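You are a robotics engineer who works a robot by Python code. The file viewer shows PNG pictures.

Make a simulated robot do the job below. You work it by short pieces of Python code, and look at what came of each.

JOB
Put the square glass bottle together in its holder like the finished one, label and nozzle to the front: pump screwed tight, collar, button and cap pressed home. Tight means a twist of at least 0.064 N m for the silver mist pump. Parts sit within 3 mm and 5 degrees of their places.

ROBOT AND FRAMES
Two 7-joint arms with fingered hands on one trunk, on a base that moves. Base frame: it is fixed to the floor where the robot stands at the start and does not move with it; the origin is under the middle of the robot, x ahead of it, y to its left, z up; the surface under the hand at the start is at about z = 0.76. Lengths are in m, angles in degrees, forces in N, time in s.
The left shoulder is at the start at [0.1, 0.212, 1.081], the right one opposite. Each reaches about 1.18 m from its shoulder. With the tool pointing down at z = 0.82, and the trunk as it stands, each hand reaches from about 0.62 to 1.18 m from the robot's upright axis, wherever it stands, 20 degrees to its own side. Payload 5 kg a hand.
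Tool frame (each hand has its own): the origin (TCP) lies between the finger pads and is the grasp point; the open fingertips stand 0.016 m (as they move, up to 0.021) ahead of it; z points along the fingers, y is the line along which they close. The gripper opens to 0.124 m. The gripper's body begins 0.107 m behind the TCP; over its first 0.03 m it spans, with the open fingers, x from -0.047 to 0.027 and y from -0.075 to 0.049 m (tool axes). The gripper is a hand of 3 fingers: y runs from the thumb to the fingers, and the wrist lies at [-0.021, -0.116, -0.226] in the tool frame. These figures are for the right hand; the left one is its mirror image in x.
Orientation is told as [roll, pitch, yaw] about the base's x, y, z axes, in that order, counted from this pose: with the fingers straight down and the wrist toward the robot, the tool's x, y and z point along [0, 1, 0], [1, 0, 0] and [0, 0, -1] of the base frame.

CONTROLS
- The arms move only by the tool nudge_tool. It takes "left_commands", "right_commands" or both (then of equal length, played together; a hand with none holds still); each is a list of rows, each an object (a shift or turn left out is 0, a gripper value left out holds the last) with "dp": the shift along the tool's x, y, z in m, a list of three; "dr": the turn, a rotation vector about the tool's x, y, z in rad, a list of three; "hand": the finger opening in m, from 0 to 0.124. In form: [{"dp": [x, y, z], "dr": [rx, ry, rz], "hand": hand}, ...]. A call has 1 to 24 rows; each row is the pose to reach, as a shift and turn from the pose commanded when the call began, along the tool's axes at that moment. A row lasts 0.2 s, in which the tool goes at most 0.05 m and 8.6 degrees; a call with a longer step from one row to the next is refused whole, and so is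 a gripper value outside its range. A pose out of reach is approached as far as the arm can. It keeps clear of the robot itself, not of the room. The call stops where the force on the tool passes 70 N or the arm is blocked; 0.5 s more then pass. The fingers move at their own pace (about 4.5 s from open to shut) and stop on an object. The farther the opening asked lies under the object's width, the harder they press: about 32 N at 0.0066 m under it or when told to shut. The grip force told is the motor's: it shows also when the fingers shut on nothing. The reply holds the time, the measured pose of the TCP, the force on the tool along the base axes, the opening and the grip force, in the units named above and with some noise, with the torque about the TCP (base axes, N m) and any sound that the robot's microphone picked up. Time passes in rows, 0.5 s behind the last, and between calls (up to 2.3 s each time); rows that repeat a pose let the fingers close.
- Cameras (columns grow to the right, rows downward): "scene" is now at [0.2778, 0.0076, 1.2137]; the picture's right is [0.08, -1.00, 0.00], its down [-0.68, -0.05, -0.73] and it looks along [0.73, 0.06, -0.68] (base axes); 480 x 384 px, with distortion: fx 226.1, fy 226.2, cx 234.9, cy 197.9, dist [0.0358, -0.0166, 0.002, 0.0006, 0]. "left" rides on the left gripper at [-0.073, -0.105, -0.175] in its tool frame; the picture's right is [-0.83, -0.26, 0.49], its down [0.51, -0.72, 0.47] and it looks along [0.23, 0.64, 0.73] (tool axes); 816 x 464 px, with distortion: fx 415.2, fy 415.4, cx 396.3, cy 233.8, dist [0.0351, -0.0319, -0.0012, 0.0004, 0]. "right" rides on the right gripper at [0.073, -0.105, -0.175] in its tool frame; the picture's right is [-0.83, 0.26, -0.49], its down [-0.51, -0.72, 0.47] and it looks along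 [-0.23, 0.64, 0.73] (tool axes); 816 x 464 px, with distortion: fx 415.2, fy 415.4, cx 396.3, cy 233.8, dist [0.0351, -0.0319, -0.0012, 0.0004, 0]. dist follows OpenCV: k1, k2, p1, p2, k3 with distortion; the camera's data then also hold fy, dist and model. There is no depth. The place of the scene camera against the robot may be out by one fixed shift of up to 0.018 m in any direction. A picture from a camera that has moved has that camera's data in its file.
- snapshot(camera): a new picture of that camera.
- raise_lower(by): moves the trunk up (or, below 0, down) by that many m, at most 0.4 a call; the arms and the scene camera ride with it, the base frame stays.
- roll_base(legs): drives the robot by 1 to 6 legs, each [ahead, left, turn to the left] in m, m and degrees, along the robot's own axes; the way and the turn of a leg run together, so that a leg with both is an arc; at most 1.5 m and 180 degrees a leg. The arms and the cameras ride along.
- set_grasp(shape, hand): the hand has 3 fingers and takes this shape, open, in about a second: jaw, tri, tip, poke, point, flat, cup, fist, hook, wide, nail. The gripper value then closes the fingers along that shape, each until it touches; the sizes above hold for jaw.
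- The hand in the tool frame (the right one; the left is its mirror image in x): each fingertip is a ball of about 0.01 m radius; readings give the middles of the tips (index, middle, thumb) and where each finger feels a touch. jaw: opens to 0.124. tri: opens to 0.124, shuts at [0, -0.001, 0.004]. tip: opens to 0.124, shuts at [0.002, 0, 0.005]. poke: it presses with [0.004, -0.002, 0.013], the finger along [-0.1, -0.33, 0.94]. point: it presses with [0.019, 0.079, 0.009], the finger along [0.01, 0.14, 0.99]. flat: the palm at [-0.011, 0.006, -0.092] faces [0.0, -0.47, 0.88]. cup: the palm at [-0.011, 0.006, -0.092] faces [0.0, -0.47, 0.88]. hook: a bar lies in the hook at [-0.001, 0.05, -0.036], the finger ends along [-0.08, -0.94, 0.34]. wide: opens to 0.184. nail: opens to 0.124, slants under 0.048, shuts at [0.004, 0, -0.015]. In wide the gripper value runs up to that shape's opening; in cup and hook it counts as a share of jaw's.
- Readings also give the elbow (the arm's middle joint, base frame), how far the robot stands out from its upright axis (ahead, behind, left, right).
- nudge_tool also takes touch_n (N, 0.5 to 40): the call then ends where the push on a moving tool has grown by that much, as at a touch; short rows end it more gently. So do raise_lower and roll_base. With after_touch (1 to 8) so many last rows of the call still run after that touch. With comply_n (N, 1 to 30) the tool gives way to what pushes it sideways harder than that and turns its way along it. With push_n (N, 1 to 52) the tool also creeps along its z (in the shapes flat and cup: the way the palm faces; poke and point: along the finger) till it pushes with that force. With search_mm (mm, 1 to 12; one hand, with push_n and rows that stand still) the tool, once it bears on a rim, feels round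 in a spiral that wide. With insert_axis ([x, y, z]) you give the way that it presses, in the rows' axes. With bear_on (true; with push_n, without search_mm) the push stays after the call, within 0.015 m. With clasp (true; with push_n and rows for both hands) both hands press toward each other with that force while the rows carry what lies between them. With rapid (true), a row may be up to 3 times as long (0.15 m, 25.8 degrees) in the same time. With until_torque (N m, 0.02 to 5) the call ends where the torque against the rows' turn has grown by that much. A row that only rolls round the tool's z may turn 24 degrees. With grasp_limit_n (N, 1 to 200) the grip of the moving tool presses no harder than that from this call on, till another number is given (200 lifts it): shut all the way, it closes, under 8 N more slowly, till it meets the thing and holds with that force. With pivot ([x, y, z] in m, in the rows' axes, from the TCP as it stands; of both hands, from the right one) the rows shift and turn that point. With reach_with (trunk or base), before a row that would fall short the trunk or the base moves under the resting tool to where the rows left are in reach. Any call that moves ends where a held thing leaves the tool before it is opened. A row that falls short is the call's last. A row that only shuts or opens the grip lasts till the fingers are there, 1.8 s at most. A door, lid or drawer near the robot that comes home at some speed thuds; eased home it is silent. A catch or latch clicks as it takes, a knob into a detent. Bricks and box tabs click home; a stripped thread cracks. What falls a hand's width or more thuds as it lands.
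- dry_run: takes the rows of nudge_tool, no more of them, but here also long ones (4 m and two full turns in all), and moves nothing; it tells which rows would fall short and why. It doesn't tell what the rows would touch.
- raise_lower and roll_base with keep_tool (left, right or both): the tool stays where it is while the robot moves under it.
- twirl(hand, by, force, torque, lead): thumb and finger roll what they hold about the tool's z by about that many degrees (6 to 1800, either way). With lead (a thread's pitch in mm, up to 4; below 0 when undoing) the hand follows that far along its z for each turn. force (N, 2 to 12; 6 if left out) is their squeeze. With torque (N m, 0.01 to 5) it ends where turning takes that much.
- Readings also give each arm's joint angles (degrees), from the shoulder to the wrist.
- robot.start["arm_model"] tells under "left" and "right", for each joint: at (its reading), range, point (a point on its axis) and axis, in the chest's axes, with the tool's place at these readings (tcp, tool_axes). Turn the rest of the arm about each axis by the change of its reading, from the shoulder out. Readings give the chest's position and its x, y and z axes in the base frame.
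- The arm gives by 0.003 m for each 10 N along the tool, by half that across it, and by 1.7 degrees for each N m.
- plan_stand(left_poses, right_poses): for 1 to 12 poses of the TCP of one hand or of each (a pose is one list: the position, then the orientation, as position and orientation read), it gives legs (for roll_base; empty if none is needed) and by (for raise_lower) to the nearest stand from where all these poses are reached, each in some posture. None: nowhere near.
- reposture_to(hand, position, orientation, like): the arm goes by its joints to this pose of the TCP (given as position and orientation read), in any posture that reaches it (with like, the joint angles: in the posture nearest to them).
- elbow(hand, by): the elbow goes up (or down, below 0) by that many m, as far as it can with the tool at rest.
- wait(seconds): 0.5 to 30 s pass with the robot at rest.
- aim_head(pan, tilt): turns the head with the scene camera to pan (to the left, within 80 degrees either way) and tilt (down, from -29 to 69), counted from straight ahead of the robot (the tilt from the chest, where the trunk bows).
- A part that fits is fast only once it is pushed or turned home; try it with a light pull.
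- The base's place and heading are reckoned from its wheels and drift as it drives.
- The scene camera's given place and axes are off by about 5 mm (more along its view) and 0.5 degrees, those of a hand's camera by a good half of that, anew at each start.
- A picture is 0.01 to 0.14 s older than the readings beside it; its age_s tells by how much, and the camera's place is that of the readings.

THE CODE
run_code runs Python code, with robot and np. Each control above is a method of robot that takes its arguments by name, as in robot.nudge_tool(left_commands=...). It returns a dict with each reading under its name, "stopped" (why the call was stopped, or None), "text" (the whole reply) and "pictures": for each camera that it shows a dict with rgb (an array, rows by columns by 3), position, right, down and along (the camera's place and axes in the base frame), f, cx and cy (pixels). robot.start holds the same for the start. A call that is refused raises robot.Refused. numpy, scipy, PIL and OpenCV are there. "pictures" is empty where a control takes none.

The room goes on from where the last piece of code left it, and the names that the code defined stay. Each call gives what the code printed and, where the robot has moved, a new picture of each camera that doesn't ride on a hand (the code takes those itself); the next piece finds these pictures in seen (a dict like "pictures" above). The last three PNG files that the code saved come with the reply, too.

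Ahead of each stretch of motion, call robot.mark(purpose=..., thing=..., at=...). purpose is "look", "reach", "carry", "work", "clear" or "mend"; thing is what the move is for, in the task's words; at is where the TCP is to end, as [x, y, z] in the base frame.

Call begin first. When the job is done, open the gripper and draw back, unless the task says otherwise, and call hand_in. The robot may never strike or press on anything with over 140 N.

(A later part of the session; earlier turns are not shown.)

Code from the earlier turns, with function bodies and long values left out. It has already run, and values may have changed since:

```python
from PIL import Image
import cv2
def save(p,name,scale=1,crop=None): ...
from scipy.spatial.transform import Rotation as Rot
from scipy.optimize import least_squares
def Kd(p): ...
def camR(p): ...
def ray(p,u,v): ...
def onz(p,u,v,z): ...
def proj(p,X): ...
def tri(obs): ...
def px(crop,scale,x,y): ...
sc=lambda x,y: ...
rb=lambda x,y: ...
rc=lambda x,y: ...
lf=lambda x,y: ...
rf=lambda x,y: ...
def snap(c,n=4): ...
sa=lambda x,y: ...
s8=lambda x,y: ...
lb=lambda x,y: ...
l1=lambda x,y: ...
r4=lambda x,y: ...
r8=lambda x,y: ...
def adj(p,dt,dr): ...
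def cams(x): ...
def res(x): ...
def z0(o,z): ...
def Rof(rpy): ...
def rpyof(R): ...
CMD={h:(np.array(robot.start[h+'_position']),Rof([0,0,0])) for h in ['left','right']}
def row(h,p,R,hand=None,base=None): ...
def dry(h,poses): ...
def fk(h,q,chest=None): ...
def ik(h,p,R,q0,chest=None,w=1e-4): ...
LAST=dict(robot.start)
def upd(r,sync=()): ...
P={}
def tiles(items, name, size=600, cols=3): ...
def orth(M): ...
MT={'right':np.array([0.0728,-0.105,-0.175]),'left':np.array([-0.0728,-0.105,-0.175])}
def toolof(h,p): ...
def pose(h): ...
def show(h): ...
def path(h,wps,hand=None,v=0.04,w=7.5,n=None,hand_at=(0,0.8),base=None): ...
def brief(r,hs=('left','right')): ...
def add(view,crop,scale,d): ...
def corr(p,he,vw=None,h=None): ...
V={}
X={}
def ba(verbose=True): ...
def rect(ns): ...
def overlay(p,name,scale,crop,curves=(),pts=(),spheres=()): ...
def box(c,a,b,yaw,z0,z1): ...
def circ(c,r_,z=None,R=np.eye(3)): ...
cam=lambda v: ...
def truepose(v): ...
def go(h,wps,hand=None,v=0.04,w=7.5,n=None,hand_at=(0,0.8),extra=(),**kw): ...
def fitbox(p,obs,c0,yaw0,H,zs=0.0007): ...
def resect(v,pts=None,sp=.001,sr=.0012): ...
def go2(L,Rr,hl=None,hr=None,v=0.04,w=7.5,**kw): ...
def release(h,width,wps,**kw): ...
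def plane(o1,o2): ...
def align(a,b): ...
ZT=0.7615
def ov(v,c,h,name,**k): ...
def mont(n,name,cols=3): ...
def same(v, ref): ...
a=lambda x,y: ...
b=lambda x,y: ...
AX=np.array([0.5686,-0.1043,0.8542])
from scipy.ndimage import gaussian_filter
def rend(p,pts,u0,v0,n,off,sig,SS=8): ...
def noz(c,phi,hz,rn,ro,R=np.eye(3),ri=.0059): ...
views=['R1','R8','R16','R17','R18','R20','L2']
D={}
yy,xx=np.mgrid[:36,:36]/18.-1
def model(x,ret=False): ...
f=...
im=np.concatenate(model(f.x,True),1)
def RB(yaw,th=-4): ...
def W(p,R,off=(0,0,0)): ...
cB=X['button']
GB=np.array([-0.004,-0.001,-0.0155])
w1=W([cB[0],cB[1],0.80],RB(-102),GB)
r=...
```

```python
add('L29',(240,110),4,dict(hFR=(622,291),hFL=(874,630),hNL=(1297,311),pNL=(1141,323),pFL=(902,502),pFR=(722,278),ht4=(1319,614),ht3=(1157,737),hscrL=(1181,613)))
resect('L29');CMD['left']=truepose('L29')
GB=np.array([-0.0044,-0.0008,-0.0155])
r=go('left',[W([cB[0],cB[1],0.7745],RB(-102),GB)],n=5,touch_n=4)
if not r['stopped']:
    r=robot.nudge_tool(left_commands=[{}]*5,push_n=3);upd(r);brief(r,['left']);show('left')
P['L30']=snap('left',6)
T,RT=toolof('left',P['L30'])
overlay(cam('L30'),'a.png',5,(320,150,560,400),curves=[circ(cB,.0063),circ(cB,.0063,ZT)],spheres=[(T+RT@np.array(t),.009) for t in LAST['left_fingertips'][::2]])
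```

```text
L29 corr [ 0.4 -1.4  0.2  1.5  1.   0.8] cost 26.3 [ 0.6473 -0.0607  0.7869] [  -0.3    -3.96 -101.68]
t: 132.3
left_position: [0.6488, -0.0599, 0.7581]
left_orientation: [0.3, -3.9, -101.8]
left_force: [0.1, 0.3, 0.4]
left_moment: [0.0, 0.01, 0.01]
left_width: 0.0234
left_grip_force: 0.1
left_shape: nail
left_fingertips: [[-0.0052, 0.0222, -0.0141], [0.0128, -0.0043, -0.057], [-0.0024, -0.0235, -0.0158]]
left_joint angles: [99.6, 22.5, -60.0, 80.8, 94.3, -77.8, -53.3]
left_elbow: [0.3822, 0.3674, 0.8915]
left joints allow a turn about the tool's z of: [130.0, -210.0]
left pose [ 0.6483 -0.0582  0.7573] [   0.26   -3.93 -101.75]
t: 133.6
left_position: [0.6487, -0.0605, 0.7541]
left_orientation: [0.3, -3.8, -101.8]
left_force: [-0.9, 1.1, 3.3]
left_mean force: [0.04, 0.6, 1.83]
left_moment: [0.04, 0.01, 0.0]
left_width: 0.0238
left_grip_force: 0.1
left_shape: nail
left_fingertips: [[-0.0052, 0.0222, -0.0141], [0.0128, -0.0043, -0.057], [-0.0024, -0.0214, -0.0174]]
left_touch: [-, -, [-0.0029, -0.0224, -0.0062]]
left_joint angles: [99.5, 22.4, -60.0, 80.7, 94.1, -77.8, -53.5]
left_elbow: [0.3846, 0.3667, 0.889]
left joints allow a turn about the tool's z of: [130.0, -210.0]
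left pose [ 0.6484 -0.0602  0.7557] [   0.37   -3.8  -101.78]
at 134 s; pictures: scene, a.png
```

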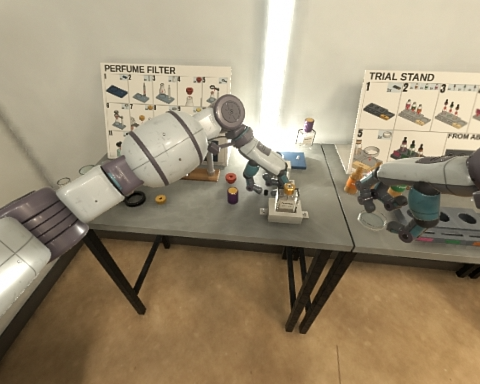

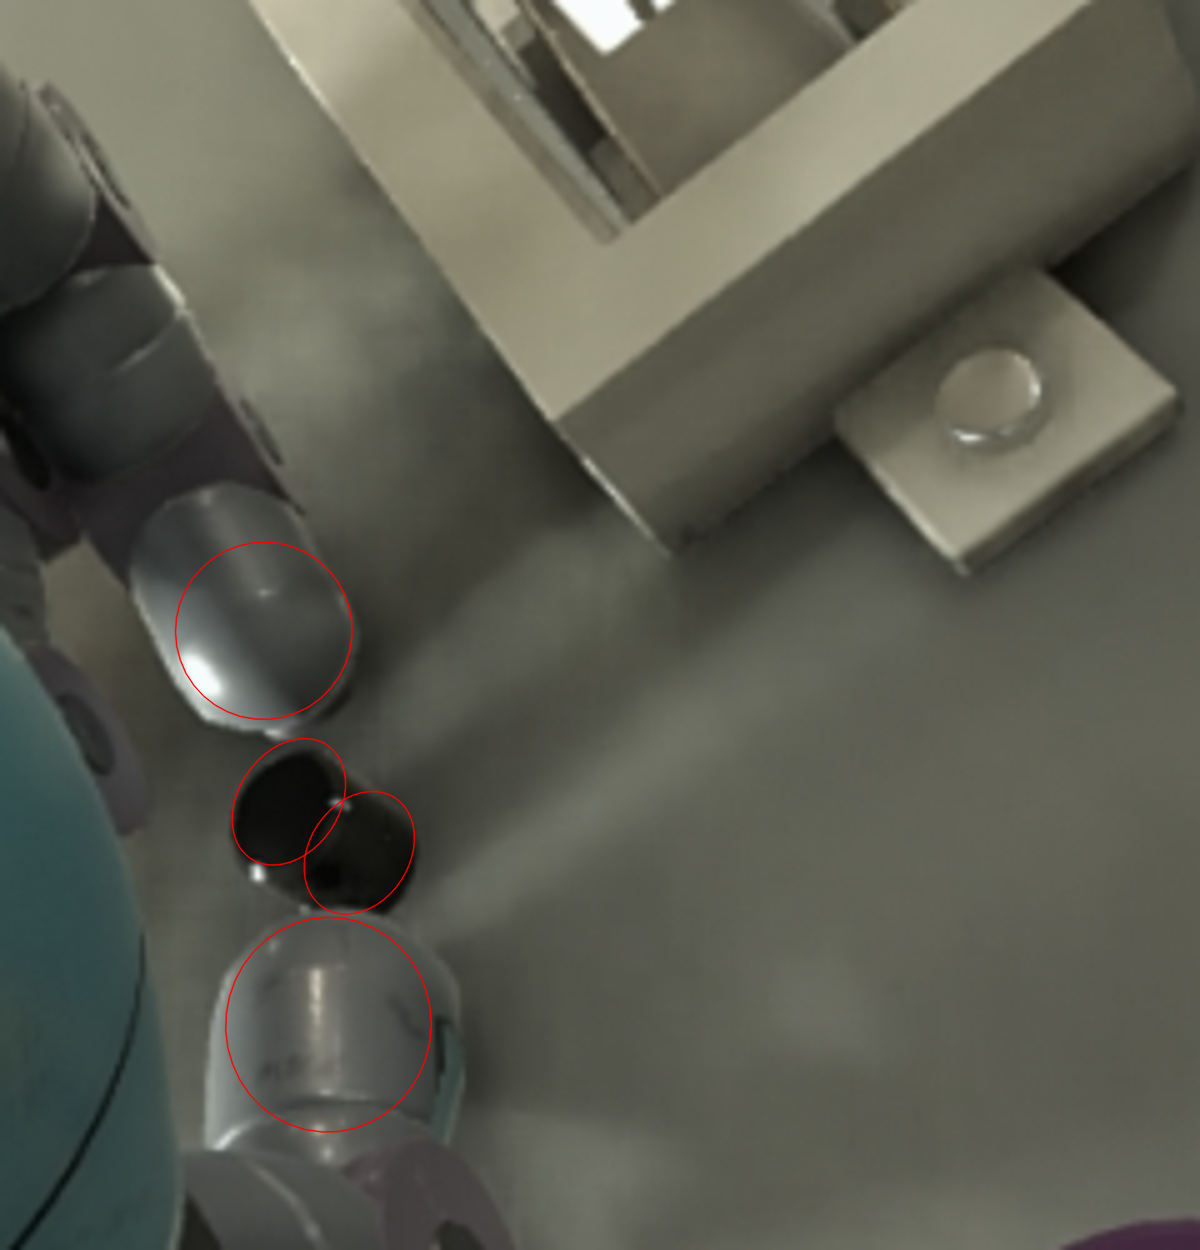

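```python
add('L30',(320,150),5,dict(hFL=(551,420),pFL=(608,246),ht4=(1179,391),ht3=(957,566),hscrL=(989,394),button=(286,811)))
resect('L30');T,RT=truepose('L30');pt=RT.T@(np.r_[cB[:2],.771]-T);print(pt)
dp=[float(np.clip(pt[0]+0.0042,-.0015,.0015)),0,0];print(dp)
r=robot.nudge_tool(left_commands=[{'dp':dp}]+[{'dp':dp,'hand':0.0}]*4,push_n=1.5,grasp_limit_n=5);upd(r);brief(r,['left']);show('left')
P['L31']=snap('left',6)
T,RT=toolof('left',P['L31'])
overlay(cam('L31'),'a.png',5,(320,150,560,400),curves=[circ(cB,.0063),circ(cB,.0063,ZT)])
```

```text
L30 corr [-0.3 -1.   0.  -0.1  1.1  0.8] cost 15.9 [ 0.6481 -0.0611  0.7557] [   0.31   -3.81 -101.74]
[-0.0047 -0.0013 -0.0154]
[-0.0005197189907006376, 0, 0]
t: 136.2
left_position: [0.6485, -0.0604, 0.754]
left_orientation: [0.3, -3.8, -101.8]
left_force: [0.1, -0.6, 0.5]
left_mean force: [0.42, 0.46, 2.08]
left_moment: [0.0, 0.02, 0.03]
left_width: 0.0079
left_grip_force: 4.9
left_shape: nail
left_fingertips: [[-0.0052, 0.0115, -0.0143], [0.0129, -0.0038, -0.068], [-0.0024, -0.0171, -0.016]]
left_touch: [[-0.0049, 0.0046, -0.0155], -, [-0.0044, -0.0095, -0.0148]]
left_joint angles: [99.5, 22.4, -60.0, 80.7, 94.1, -77.8, -53.5]
left_elbow: [0.3846, 0.3667, 0.889]
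left joints allow a turn about the tool's z of: [130.0, -210.0]
left pose [ 0.6482 -0.0601  0.7556] [   0.32   -3.85 -101.8 ]
at 136 s; pictures: scene, a.png
```

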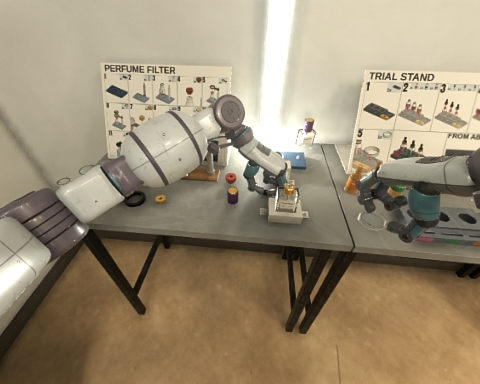

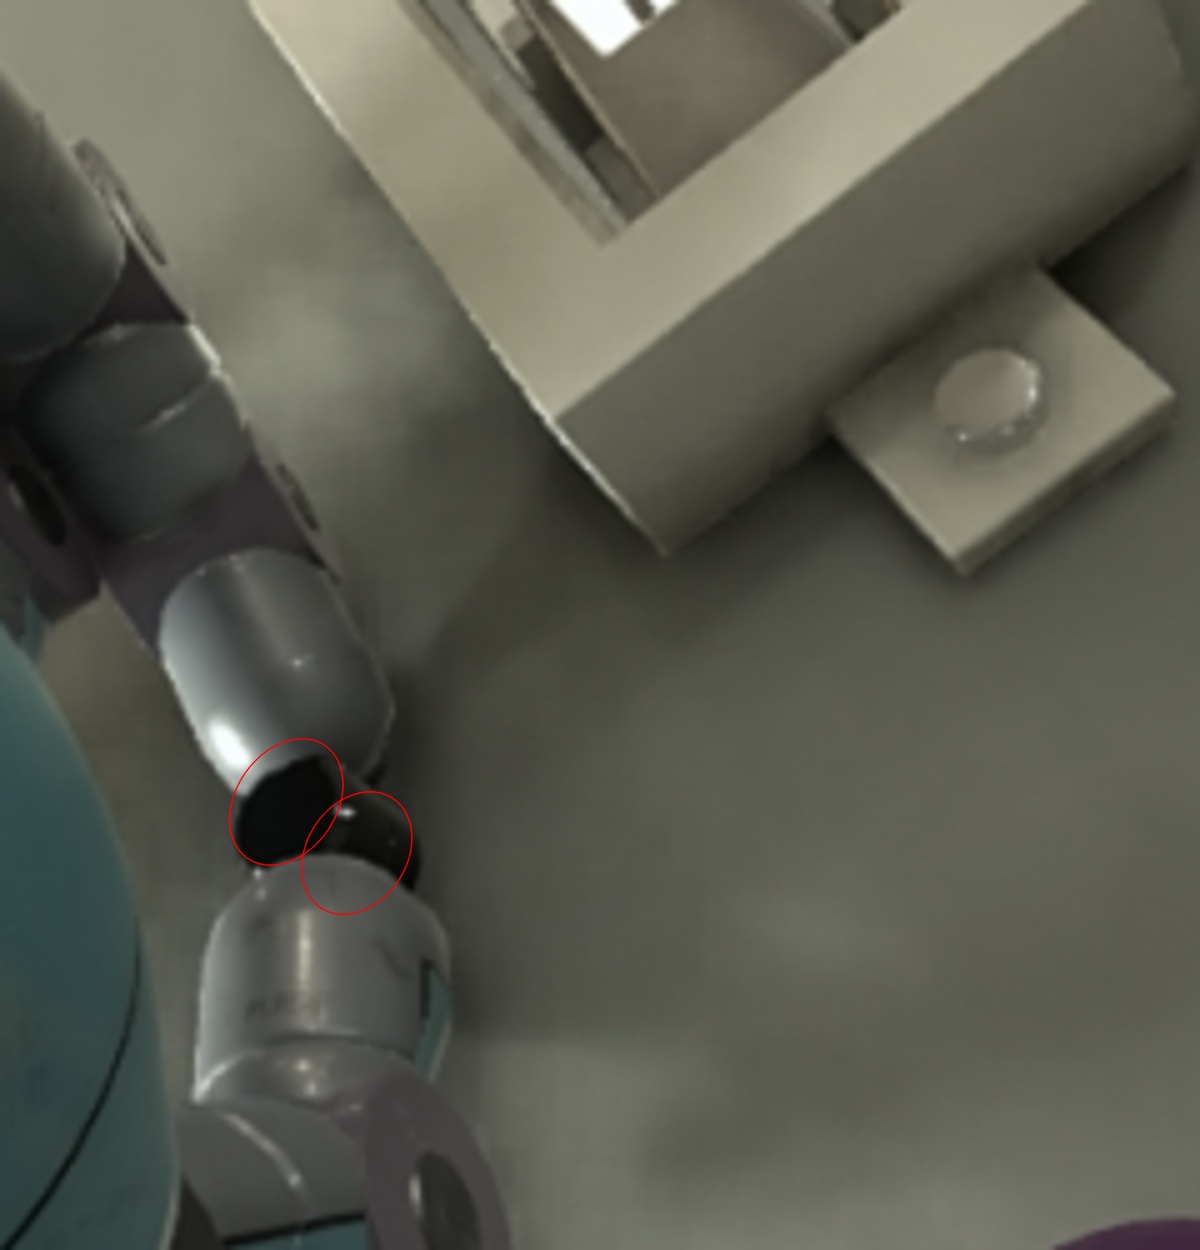

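```python
CMD['left']=(np.array([0.648,-0.0608,0.7538]),Rof([0.3,-3.8,-101.8]))
GB=np.array([-0.0048,-0.002,-0.0155])
robot.mark(purpose='carry',thing='button',at=W([AX[0],AX[1],0.871],RB(-165),GB)[:3])
r=go('left',[[0.648,-0.0608,0.80,0.3,-3.8,-101.8],[0.644,-0.062,0.85,0.3,-3.8,-104]],n=14)
P['L32']=snap('left',6);P['R32']=snap('right',8)
save(P['L32'],'a.png',9,(330,250,440,370));save(P['R32'],'b.png',10,(300,0,420,110))
```

```text
t: 139.5
left_position: [0.6441, -0.0616, 0.8504]
left_orientation: [0.2, -4.0, -104.3]
left_force: [-0.2, 0.5, -0.3]
left_moment: [0.0, -0.04, 0.0]
left_width: 0.0078
left_grip_force: 5.1
left_shape: nail
left_fingertips: [[-0.0052, 0.0115, -0.0143], [0.0129, -0.0038, -0.068], [-0.0024, -0.0171, -0.016]]
left_touch: [[-0.0051, 0.0054, -0.015], -, [-0.0047, -0.0081, -0.0163]]
left_joint angles: [105.3, 21.9, -57.6, 82.0, 98.1, -83.6, -50.4]
left_elbow: [0.4018, 0.3633, 0.9342]
left joints allow a turn about the tool's z of: [120.0, -210.0]
left pose [ 0.6436 -0.0611  0.8515] [   0.2    -4.13 -104.21]
at 139 s; pictures: scene, a.png, b.png
```

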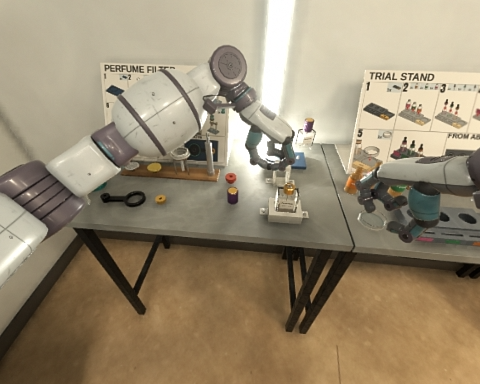

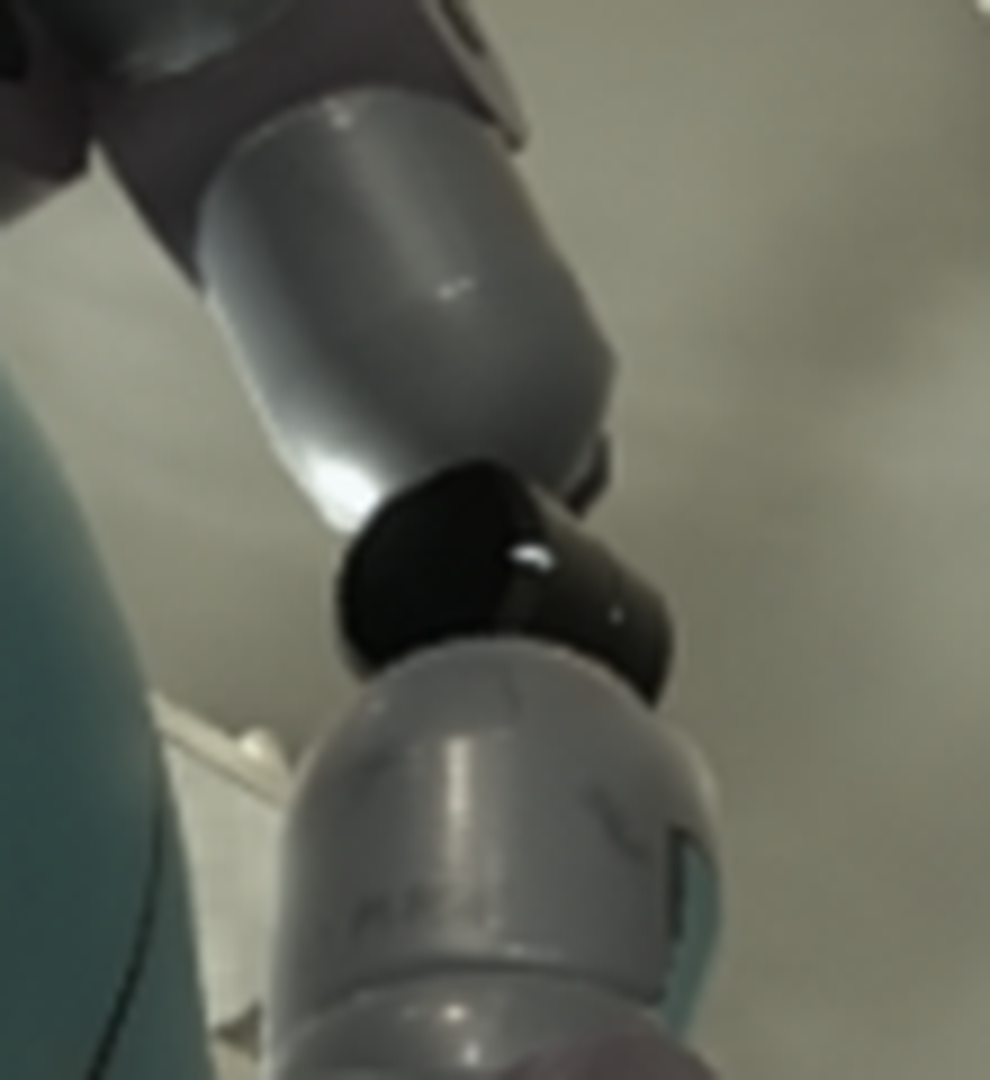

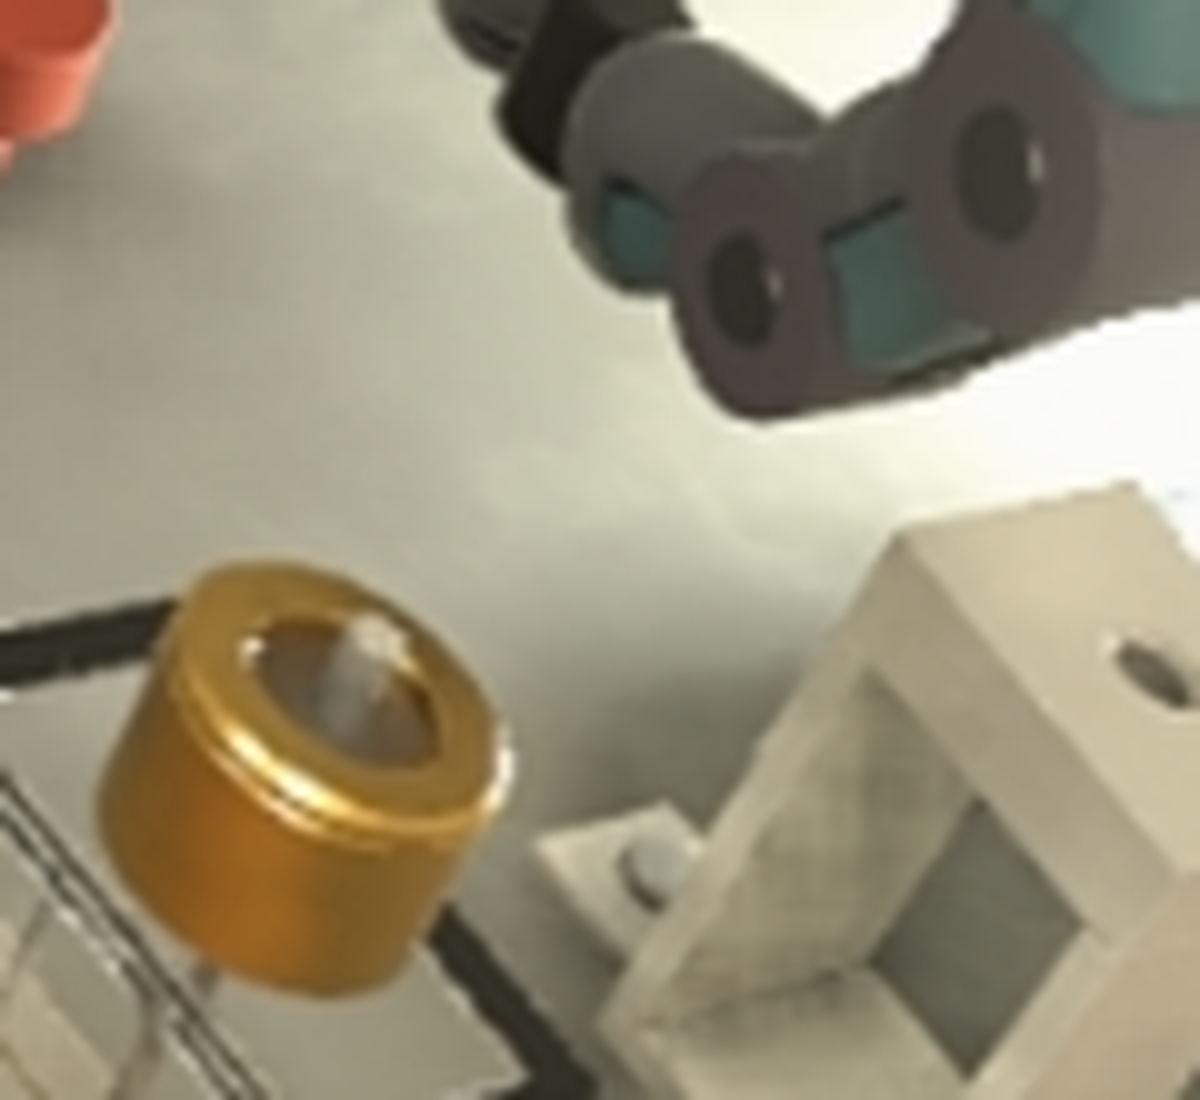

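```python
same('R32','R22')
save(P['L32'],'a.png',6,(430,170,680,400))
T,RT=truepose('L30');bt0=RT.T@(cB-T);bax=RT.T@[0,0,-1.];print(bt0,bax)
T,RT=toolof('left',P['L32']);bt=bt0+[0,-0.0006,0]
def butt(T,RT,bt,bax,H=.013,r_=.0063):
    top=T+RT@bt;a=RT@bax;R=align(np.array([1e-6,0,-1.]),a/np.linalg.norm(a))
    return [circ(top,r_,None,R),circ(top+a*H,r_,None,R)]
overlay(cam('L32'),'b.png',16,(355,285,420,345),curves=butt(T,RT,bt,bax))
```

```text
shift [-0.0966 -0.3048]
[-0.0047 -0.0011 -0.0186] [-0.0054 -0.0665  0.9978]
at 139 s; pictures: a.png, b.png
```

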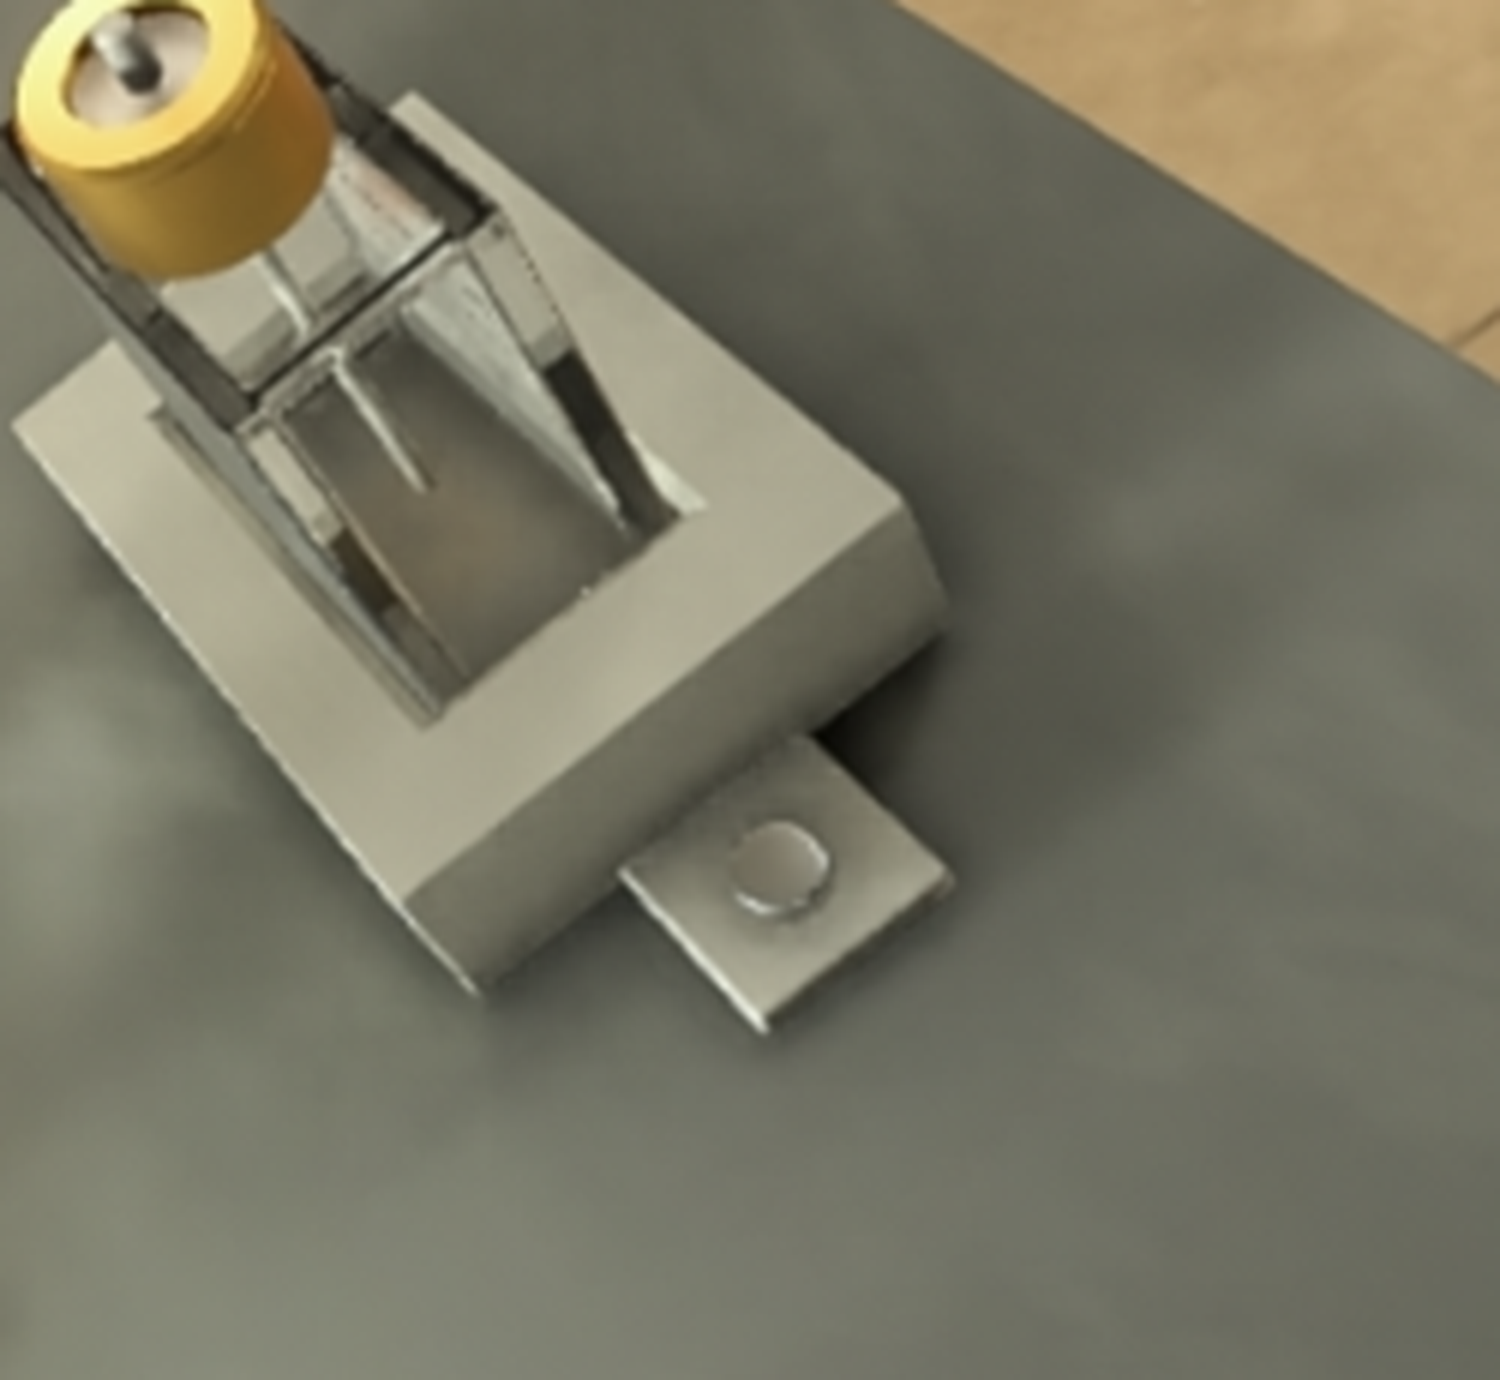

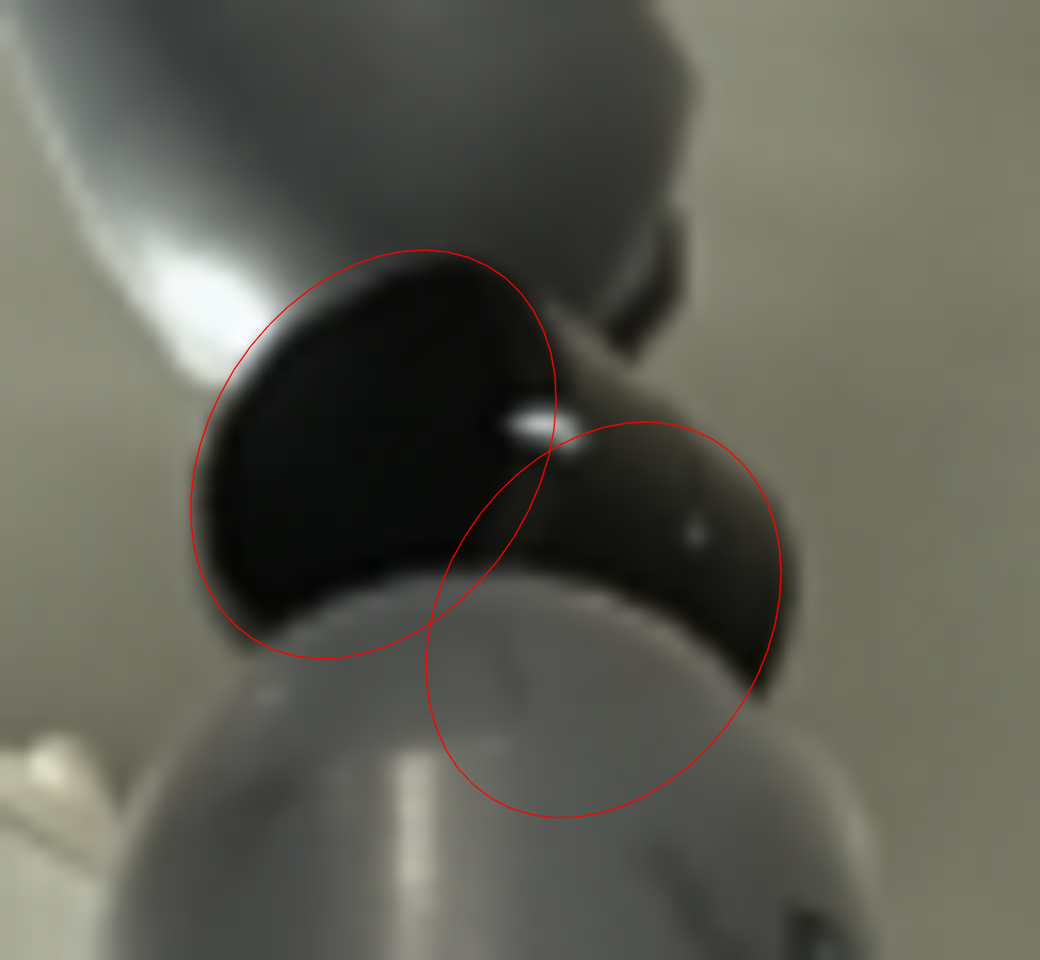

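```python
add('L32',(430,170),6,dict(hFR=(8,427),hFL=(402,901),hNL=(904,498),hNR=(413,87),pNL=(710,507),pFL=(424,734),pFR=(143,412),ht4=(953,875),ht3=(759,1024),hscrL=(779,865)))
ba(['hFL','button'])
same('R32','R22')
a=lambda x,y:(V['L32'],)+px((430,170),6,x,y);b=lambda x,y:(V['R32'],)+px((300,0),10,x,y)
st=tri([a(111,32),b(377,637)]);print('stem',st)
ho=tri([a(136,59),b(345,694)]);print('collar',ho)
STM=st[0];bt=bt0+[-0.0002,-0.0007,0];bb=bt+bax*.0133
CMD['left']=truepose('L32')
R2=Rot.from_euler('z',-63,degrees=True).as_matrix()@truepose('L30')[1];print(rpyof(R2))
R2a=Rot.from_euler('z',-40,degrees=True).as_matrix()@truepose('L30')[1]
r=go('left',[W([0.60,-0.088,0.879],R2a,bb),W([STM[0],STM[1],STM[2]+.0055],R2,bb)],w=6)
P['L33']=snap('left',6);P['R33']=snap('right',8)
save(P['L33'],'a.png',6,(320,230,570,464));save(P['R33'],'b.png',8,(260,0,410,130))
```

```text
cost 259.5391969031159 HE mm/mrad [-1.6  4.7  1.6 -2.4  2.9 -6.7 -1.8  4.4  2.4  2.3  2.9 -0.8 -0.8 -0.2  0.9] sd [0.4 0.4 0.8 1.2 1.1 1.1 0.5 0.5 0.8 1.3 1.2 1.2]
L0 [-0.1 -0.3  0.4 -0.8 -0.2  0.3] rms 0.2
L1 [ 0.8  0.5 -0.5  1.7 -1.1 -0.6] rms 0.28
L16 [ 0.   0.5  0.1  0.5 -0.1 -0. ] rms 0.23
L17 [-0.2  0.3 -0.2 -0.   0.3 -0.3] rms 0.3
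L2 [ 0.2  0.2 -0.2 -0.4 -0.2  1.1] rms 0.29
L22 [ 0.2  0.3  0.3 -0.4 -0.9  0.6] rms 0.36
L24 [-0.7 -1.   0.8 -0.   0.3  0.3] rms 0.4
L29 [ 0.5 -0.6  0.3  0.6  0.5  0.6] rms 0.38
L3 [-1.3 -0.4  0.4 -0.8  0.4 -1.6] rms 0.38
L30 [-0.3 -0.3 -0.2  0.   0.6  0.5] rms 0.33
L32 [ 0.4 -0.6 -0.5  0.5 -0.3 -0.3] rms 0.46
L4 [ 0.2  0.5 -0.1  0.6 -0.1  0.6] rms 0.28
L5 [-0.5 -0.5  0.3 -0.3 -0.1 -0.7] rms 0.31
L6 [-0.5  0.7 -0.4  0.3  0.2 -0.2] rms 0.17
L8 [ 0.1  0.4 -0.3  0.6 -0.1  0.1] rms 0.29
R0 [ 0.1  0.3 -0.   0.5 -0.  -0.5] rms 0.26
R1 [0.5 0.5 0.  0.9 0.2 2. ] rms 0.37
R10 [-1.   0.3 -0.4  0.1  0.1  0.1] rms 0.06
R12 [-0.2 -0.8 -0.4 -0.4  0.4  0.3] rms 0.35
R16 [ 0.7 -0.1  0.9  0.6 -1.6 -0.3] rms 0.21
R17 [-0.2  0.5  0.1 -0.3 -0.8 -0.1] rms 0.3
R18 [-0.7 -0.3 -1.  -0.1 -0.  -1. ] rms 0.34
R20 [ 1.  -0.2 -0.1 -0.2 -0.3 -0.1] rms 0.34
R22 [ 0.6 -0.9  0.  -0.5  0.1 -0.2] rms 0.33
R8 [ 0.1  0.5  0.8 -0.4  1.   0.2] rms 0.3
button [ 0.6442 -0.0576  0.7738] [0.3 0.3 0.8] 0.8
hFL [ 0.6022 -0.0628  0.7864] [0.3 0.3 0.8] 1.1
hscrL [ 0.5706 -0.0499  0.7669] [0.3 0.3 0.8] 1.4
pc [ 0.7572 -0.3189  0.7639] [1.  0.7 1.4] 1.1
shift [-0.0966 -0.3048]
stem (array([ 0.5691, -0.1042,  0.8631]), [array([0.4, 0. ]), array([ 0.3, -0. ])])
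collar (array([ 0.5685, -0.1044,  0.8582]), [array([0.6, 0. ]), array([ 0.4, -0. ])])
[   0.337    -3.801  -164.7498]
t: 142.4
left_position: [0.5685, -0.1105, 0.865]
left_orientation: [0.3, -3.8, -165.1]
left_force: [0.2, -0.1, -0.6]
left_moment: [-0.01, -0.01, 0.01]
left_width: 0.0078
left_grip_force: 5.0
left_shape: nail
left_fingertips: [[-0.0052, 0.0115, -0.0143], [0.0129, -0.0038, -0.068], [-0.0024, -0.0171, -0.016]]
left_touch: [[-0.005, 0.0048, -0.0155], -, [-0.0044, -0.008, -0.0164]]
left_joint angles: [119.7, 10.3, -78.9, 70.9, 121.2, -105.4, -97.5]
left_elbow: [0.4463, 0.265, 1.0322]
left joints allow a turn about the tool's z of: [70.0, -260.0]
left pose [ 0.5692 -0.1091  0.8628] [   0.33   -3.75 -164.97]
at 142 s; pictures: scene, a.png, b.png
```

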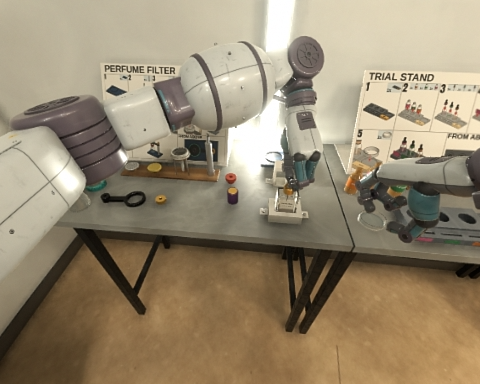

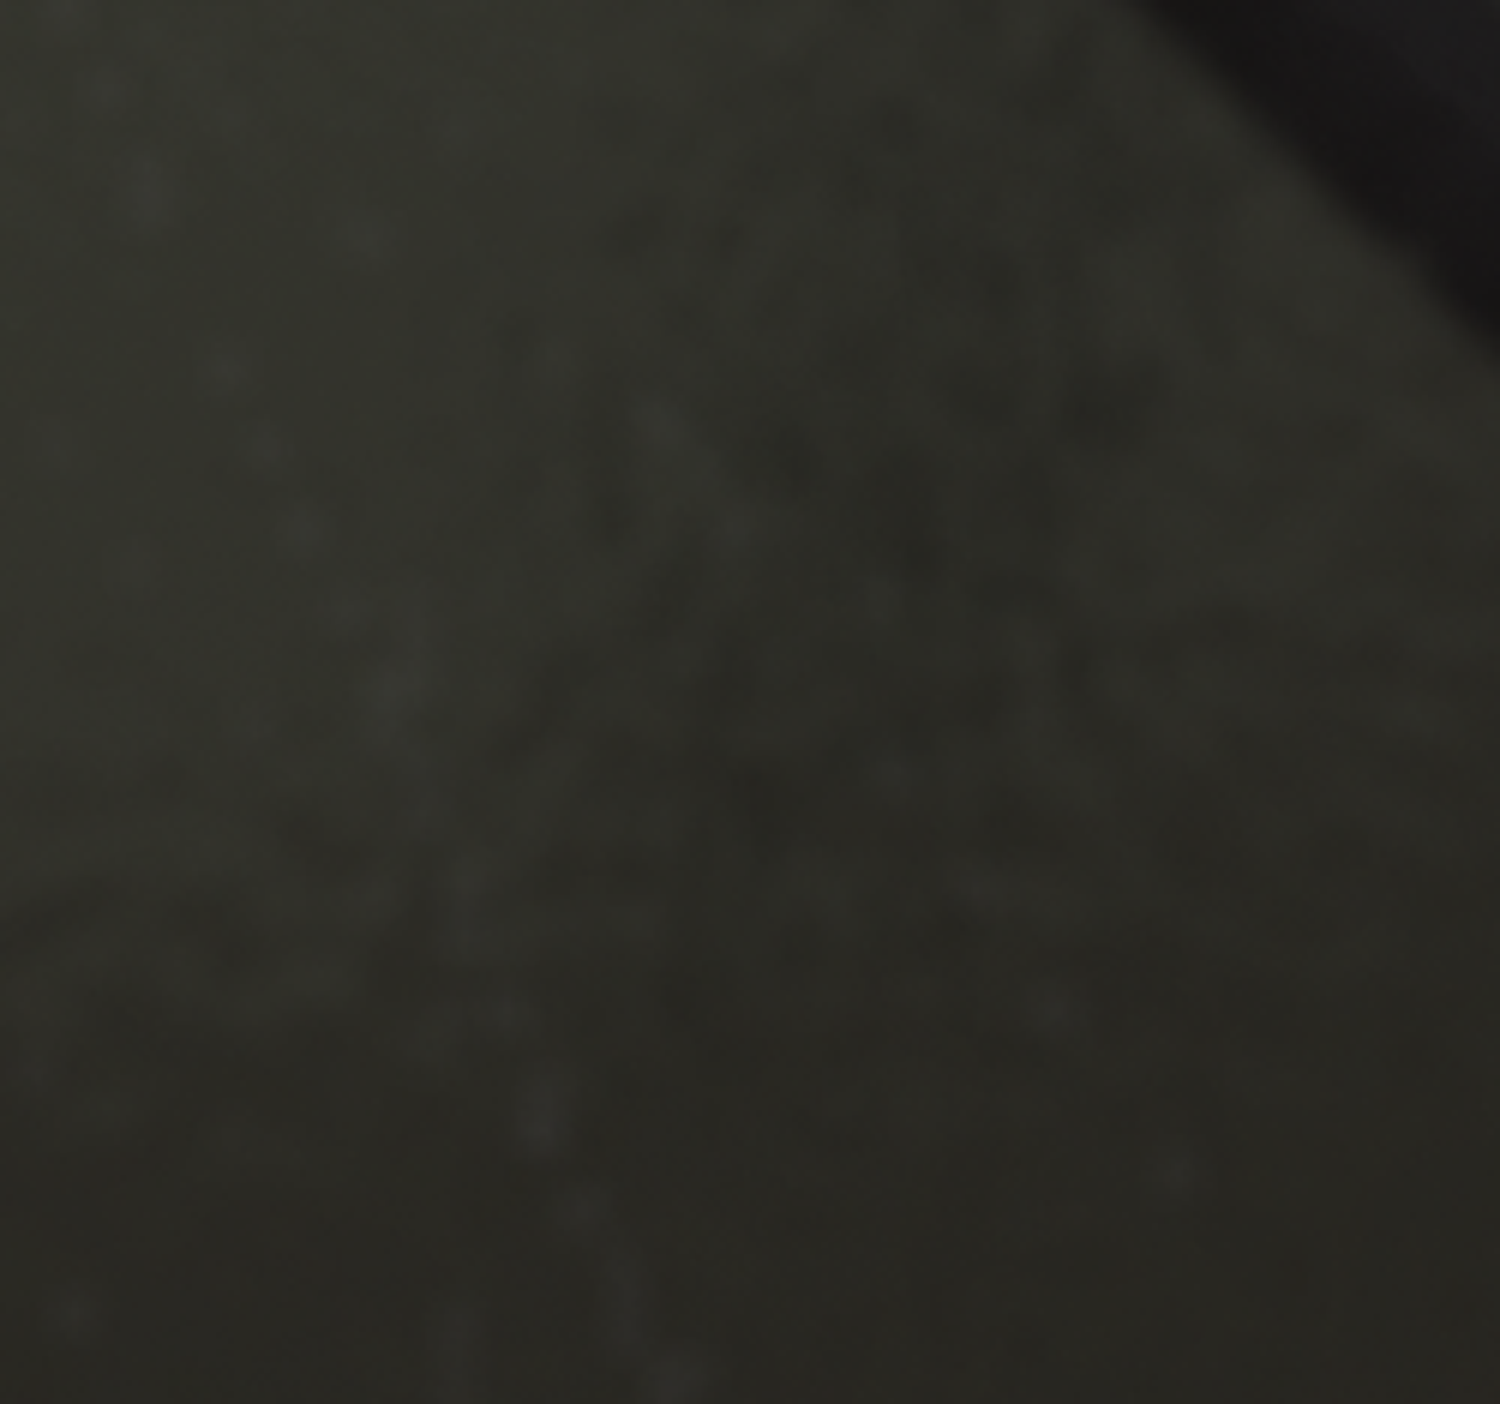

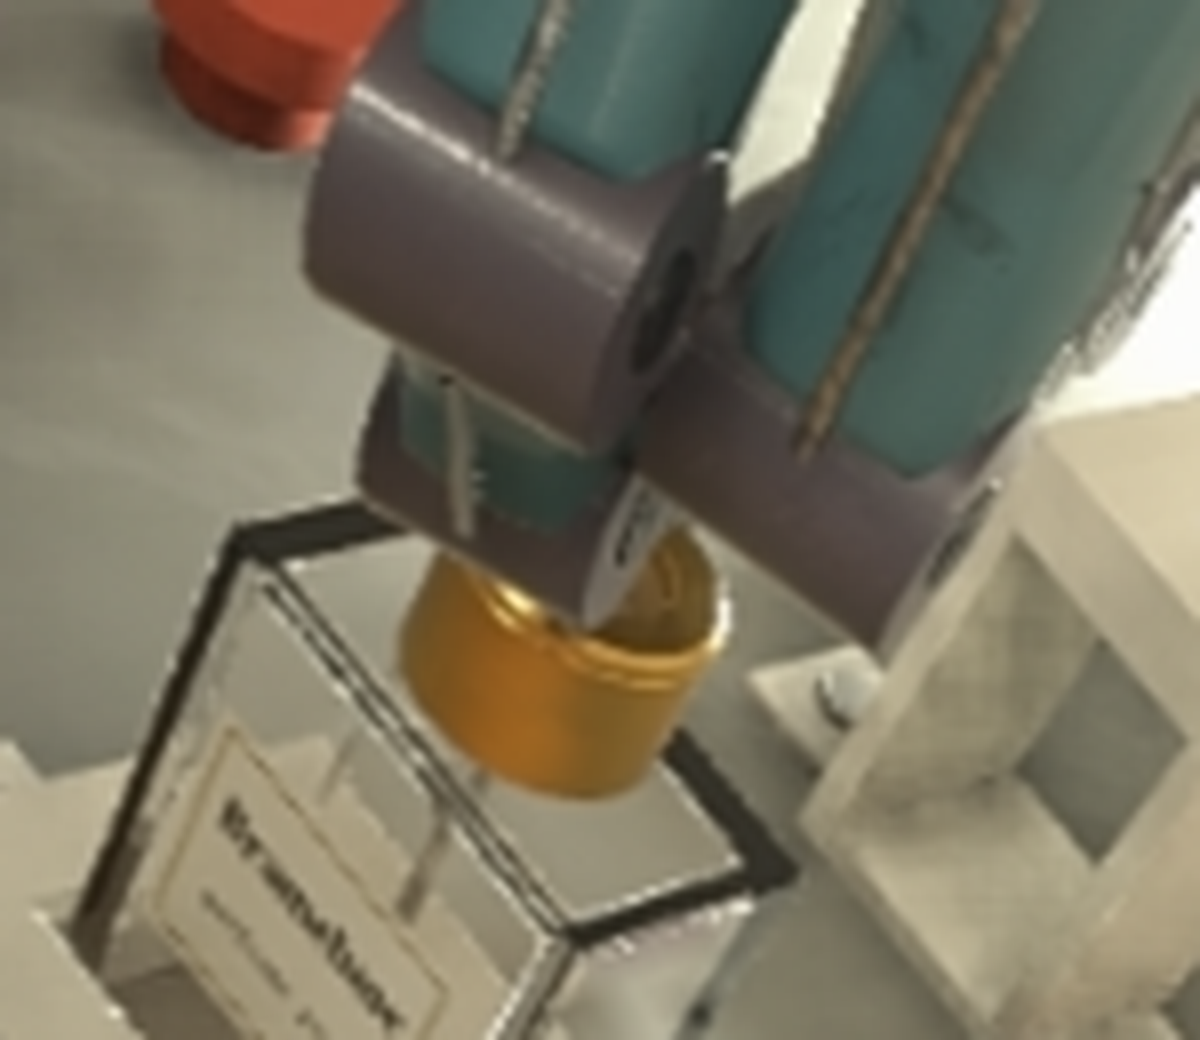

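```python
save(P['L33'],'a.png',1)
chest=(np.array(LAST['chest position']),np.array(LAST['chest axes']).T)
for name,q in [('-165',[119.7,10.3,-78.9,70.9,121.2,-105.4,-97.5]),('-104',[105.3,21.9,-57.6,82.0,98.1,-83.6,-50.4])]:
    T,R,pts=fk('left',q,chest);c_=T+R@MT['left'];u=pts[4]-pts[5];u/=np.linalg.norm(u);d=c_-pts[5];print(name,d@u,np.linalg.norm(d-(d@u)*u))
q=np.array([119.7,10.3,-78.9,70.9,121.2,-105.4,-97.5])
for yaw in [-155,-145,-135,-125]:
    q=ik('left',np.array([0.57,-0.109,0.86]),RB(yaw),q,chest)
    T,R,pts=fk('left',q,chest);c_=T+R@MT['left'];u=pts[4]-pts[5];u/=np.linalg.norm(u);d=c_-pts[5];print(yaw,np.round(q),d@u,np.linalg.norm(d-(d@u)*u))
```

```text
-165 0.0996593598510895 0.039918603227707745
-104 0.08063098706744681 0.07089167270207813
-155 [119.  13. -79.  73. 122. -99. -90.] 0.10045624073777082 0.03787470975625707
-145 [119.  16. -79.  76. 122. -93. -82.] 0.09825718127010961 0.04326515461733381
-135 [119.  19. -79.  80. 121. -86. -73.] 0.09268694515292697 0.054182919191467956
-125 [118.  21. -78.  84. 118. -79. -64.] 0.08364808206203488 0.06730448070555849
at 142 s; pictures: a.png
```

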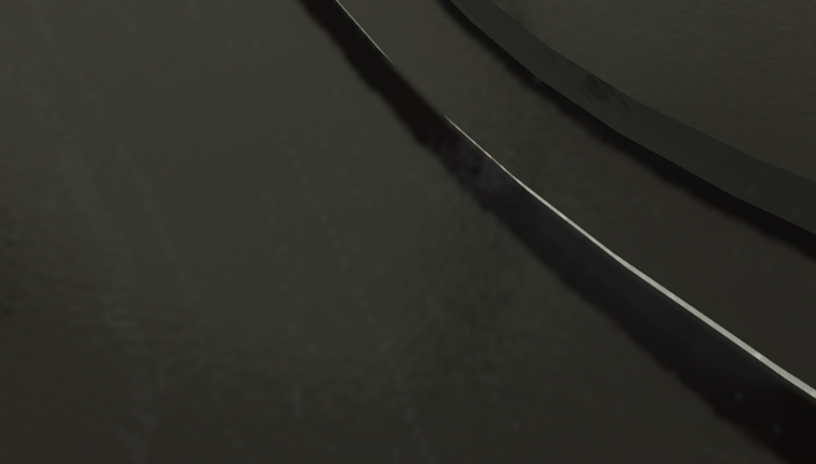

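```python
R30=truepose('L30')[1]
R3=Rot.from_euler('z',-13,degrees=True).as_matrix()@R30
robot.mark(purpose='mend',thing='button',at=W([STM[0],STM[1],STM[2]+.0045],R3,bb)[:3])
r=go('left',[W([STM[0],STM[1],STM[2]+.0045],R3,bb)],w=7)
P['L34']=snap('left',6);P['R34']=snap('right',8)
save(P['L34'],'a.png',6,(320,230,570,464));save(P['R34'],'b.png',8,(260,0,410,130))
```

```text
t: 144.7
left_position: [0.5724, -0.1085, 0.8618]
left_orientation: [0.1, -3.5, -114.6]
left_force: [0.5, -0.3, 0.4]
left_moment: [0.01, -0.03, -0.01]
left_width: 0.0078
left_grip_force: 5.2
left_shape: nail
left_fingertips: [[-0.0052, 0.0115, -0.0143], [0.0129, -0.0038, -0.068], [-0.0024, -0.0171, -0.016]]
left_touch: [[-0.0054, 0.0049, -0.0147], -, [-0.0041, -0.0068, -0.0158]]
left_joint angles: [118.4, 24.1, -78.5, 88.8, 114.5, -72.6, -54.1]
left_elbow: [0.4167, 0.3778, 1.0249]
left joints allow a turn about the tool's z of: [130.0, -210.0]
left pose [ 0.5722 -0.1095  0.8626] [   0.07   -3.69 -114.59]
at 145 s; pictures: scene, a.png, b.png
```

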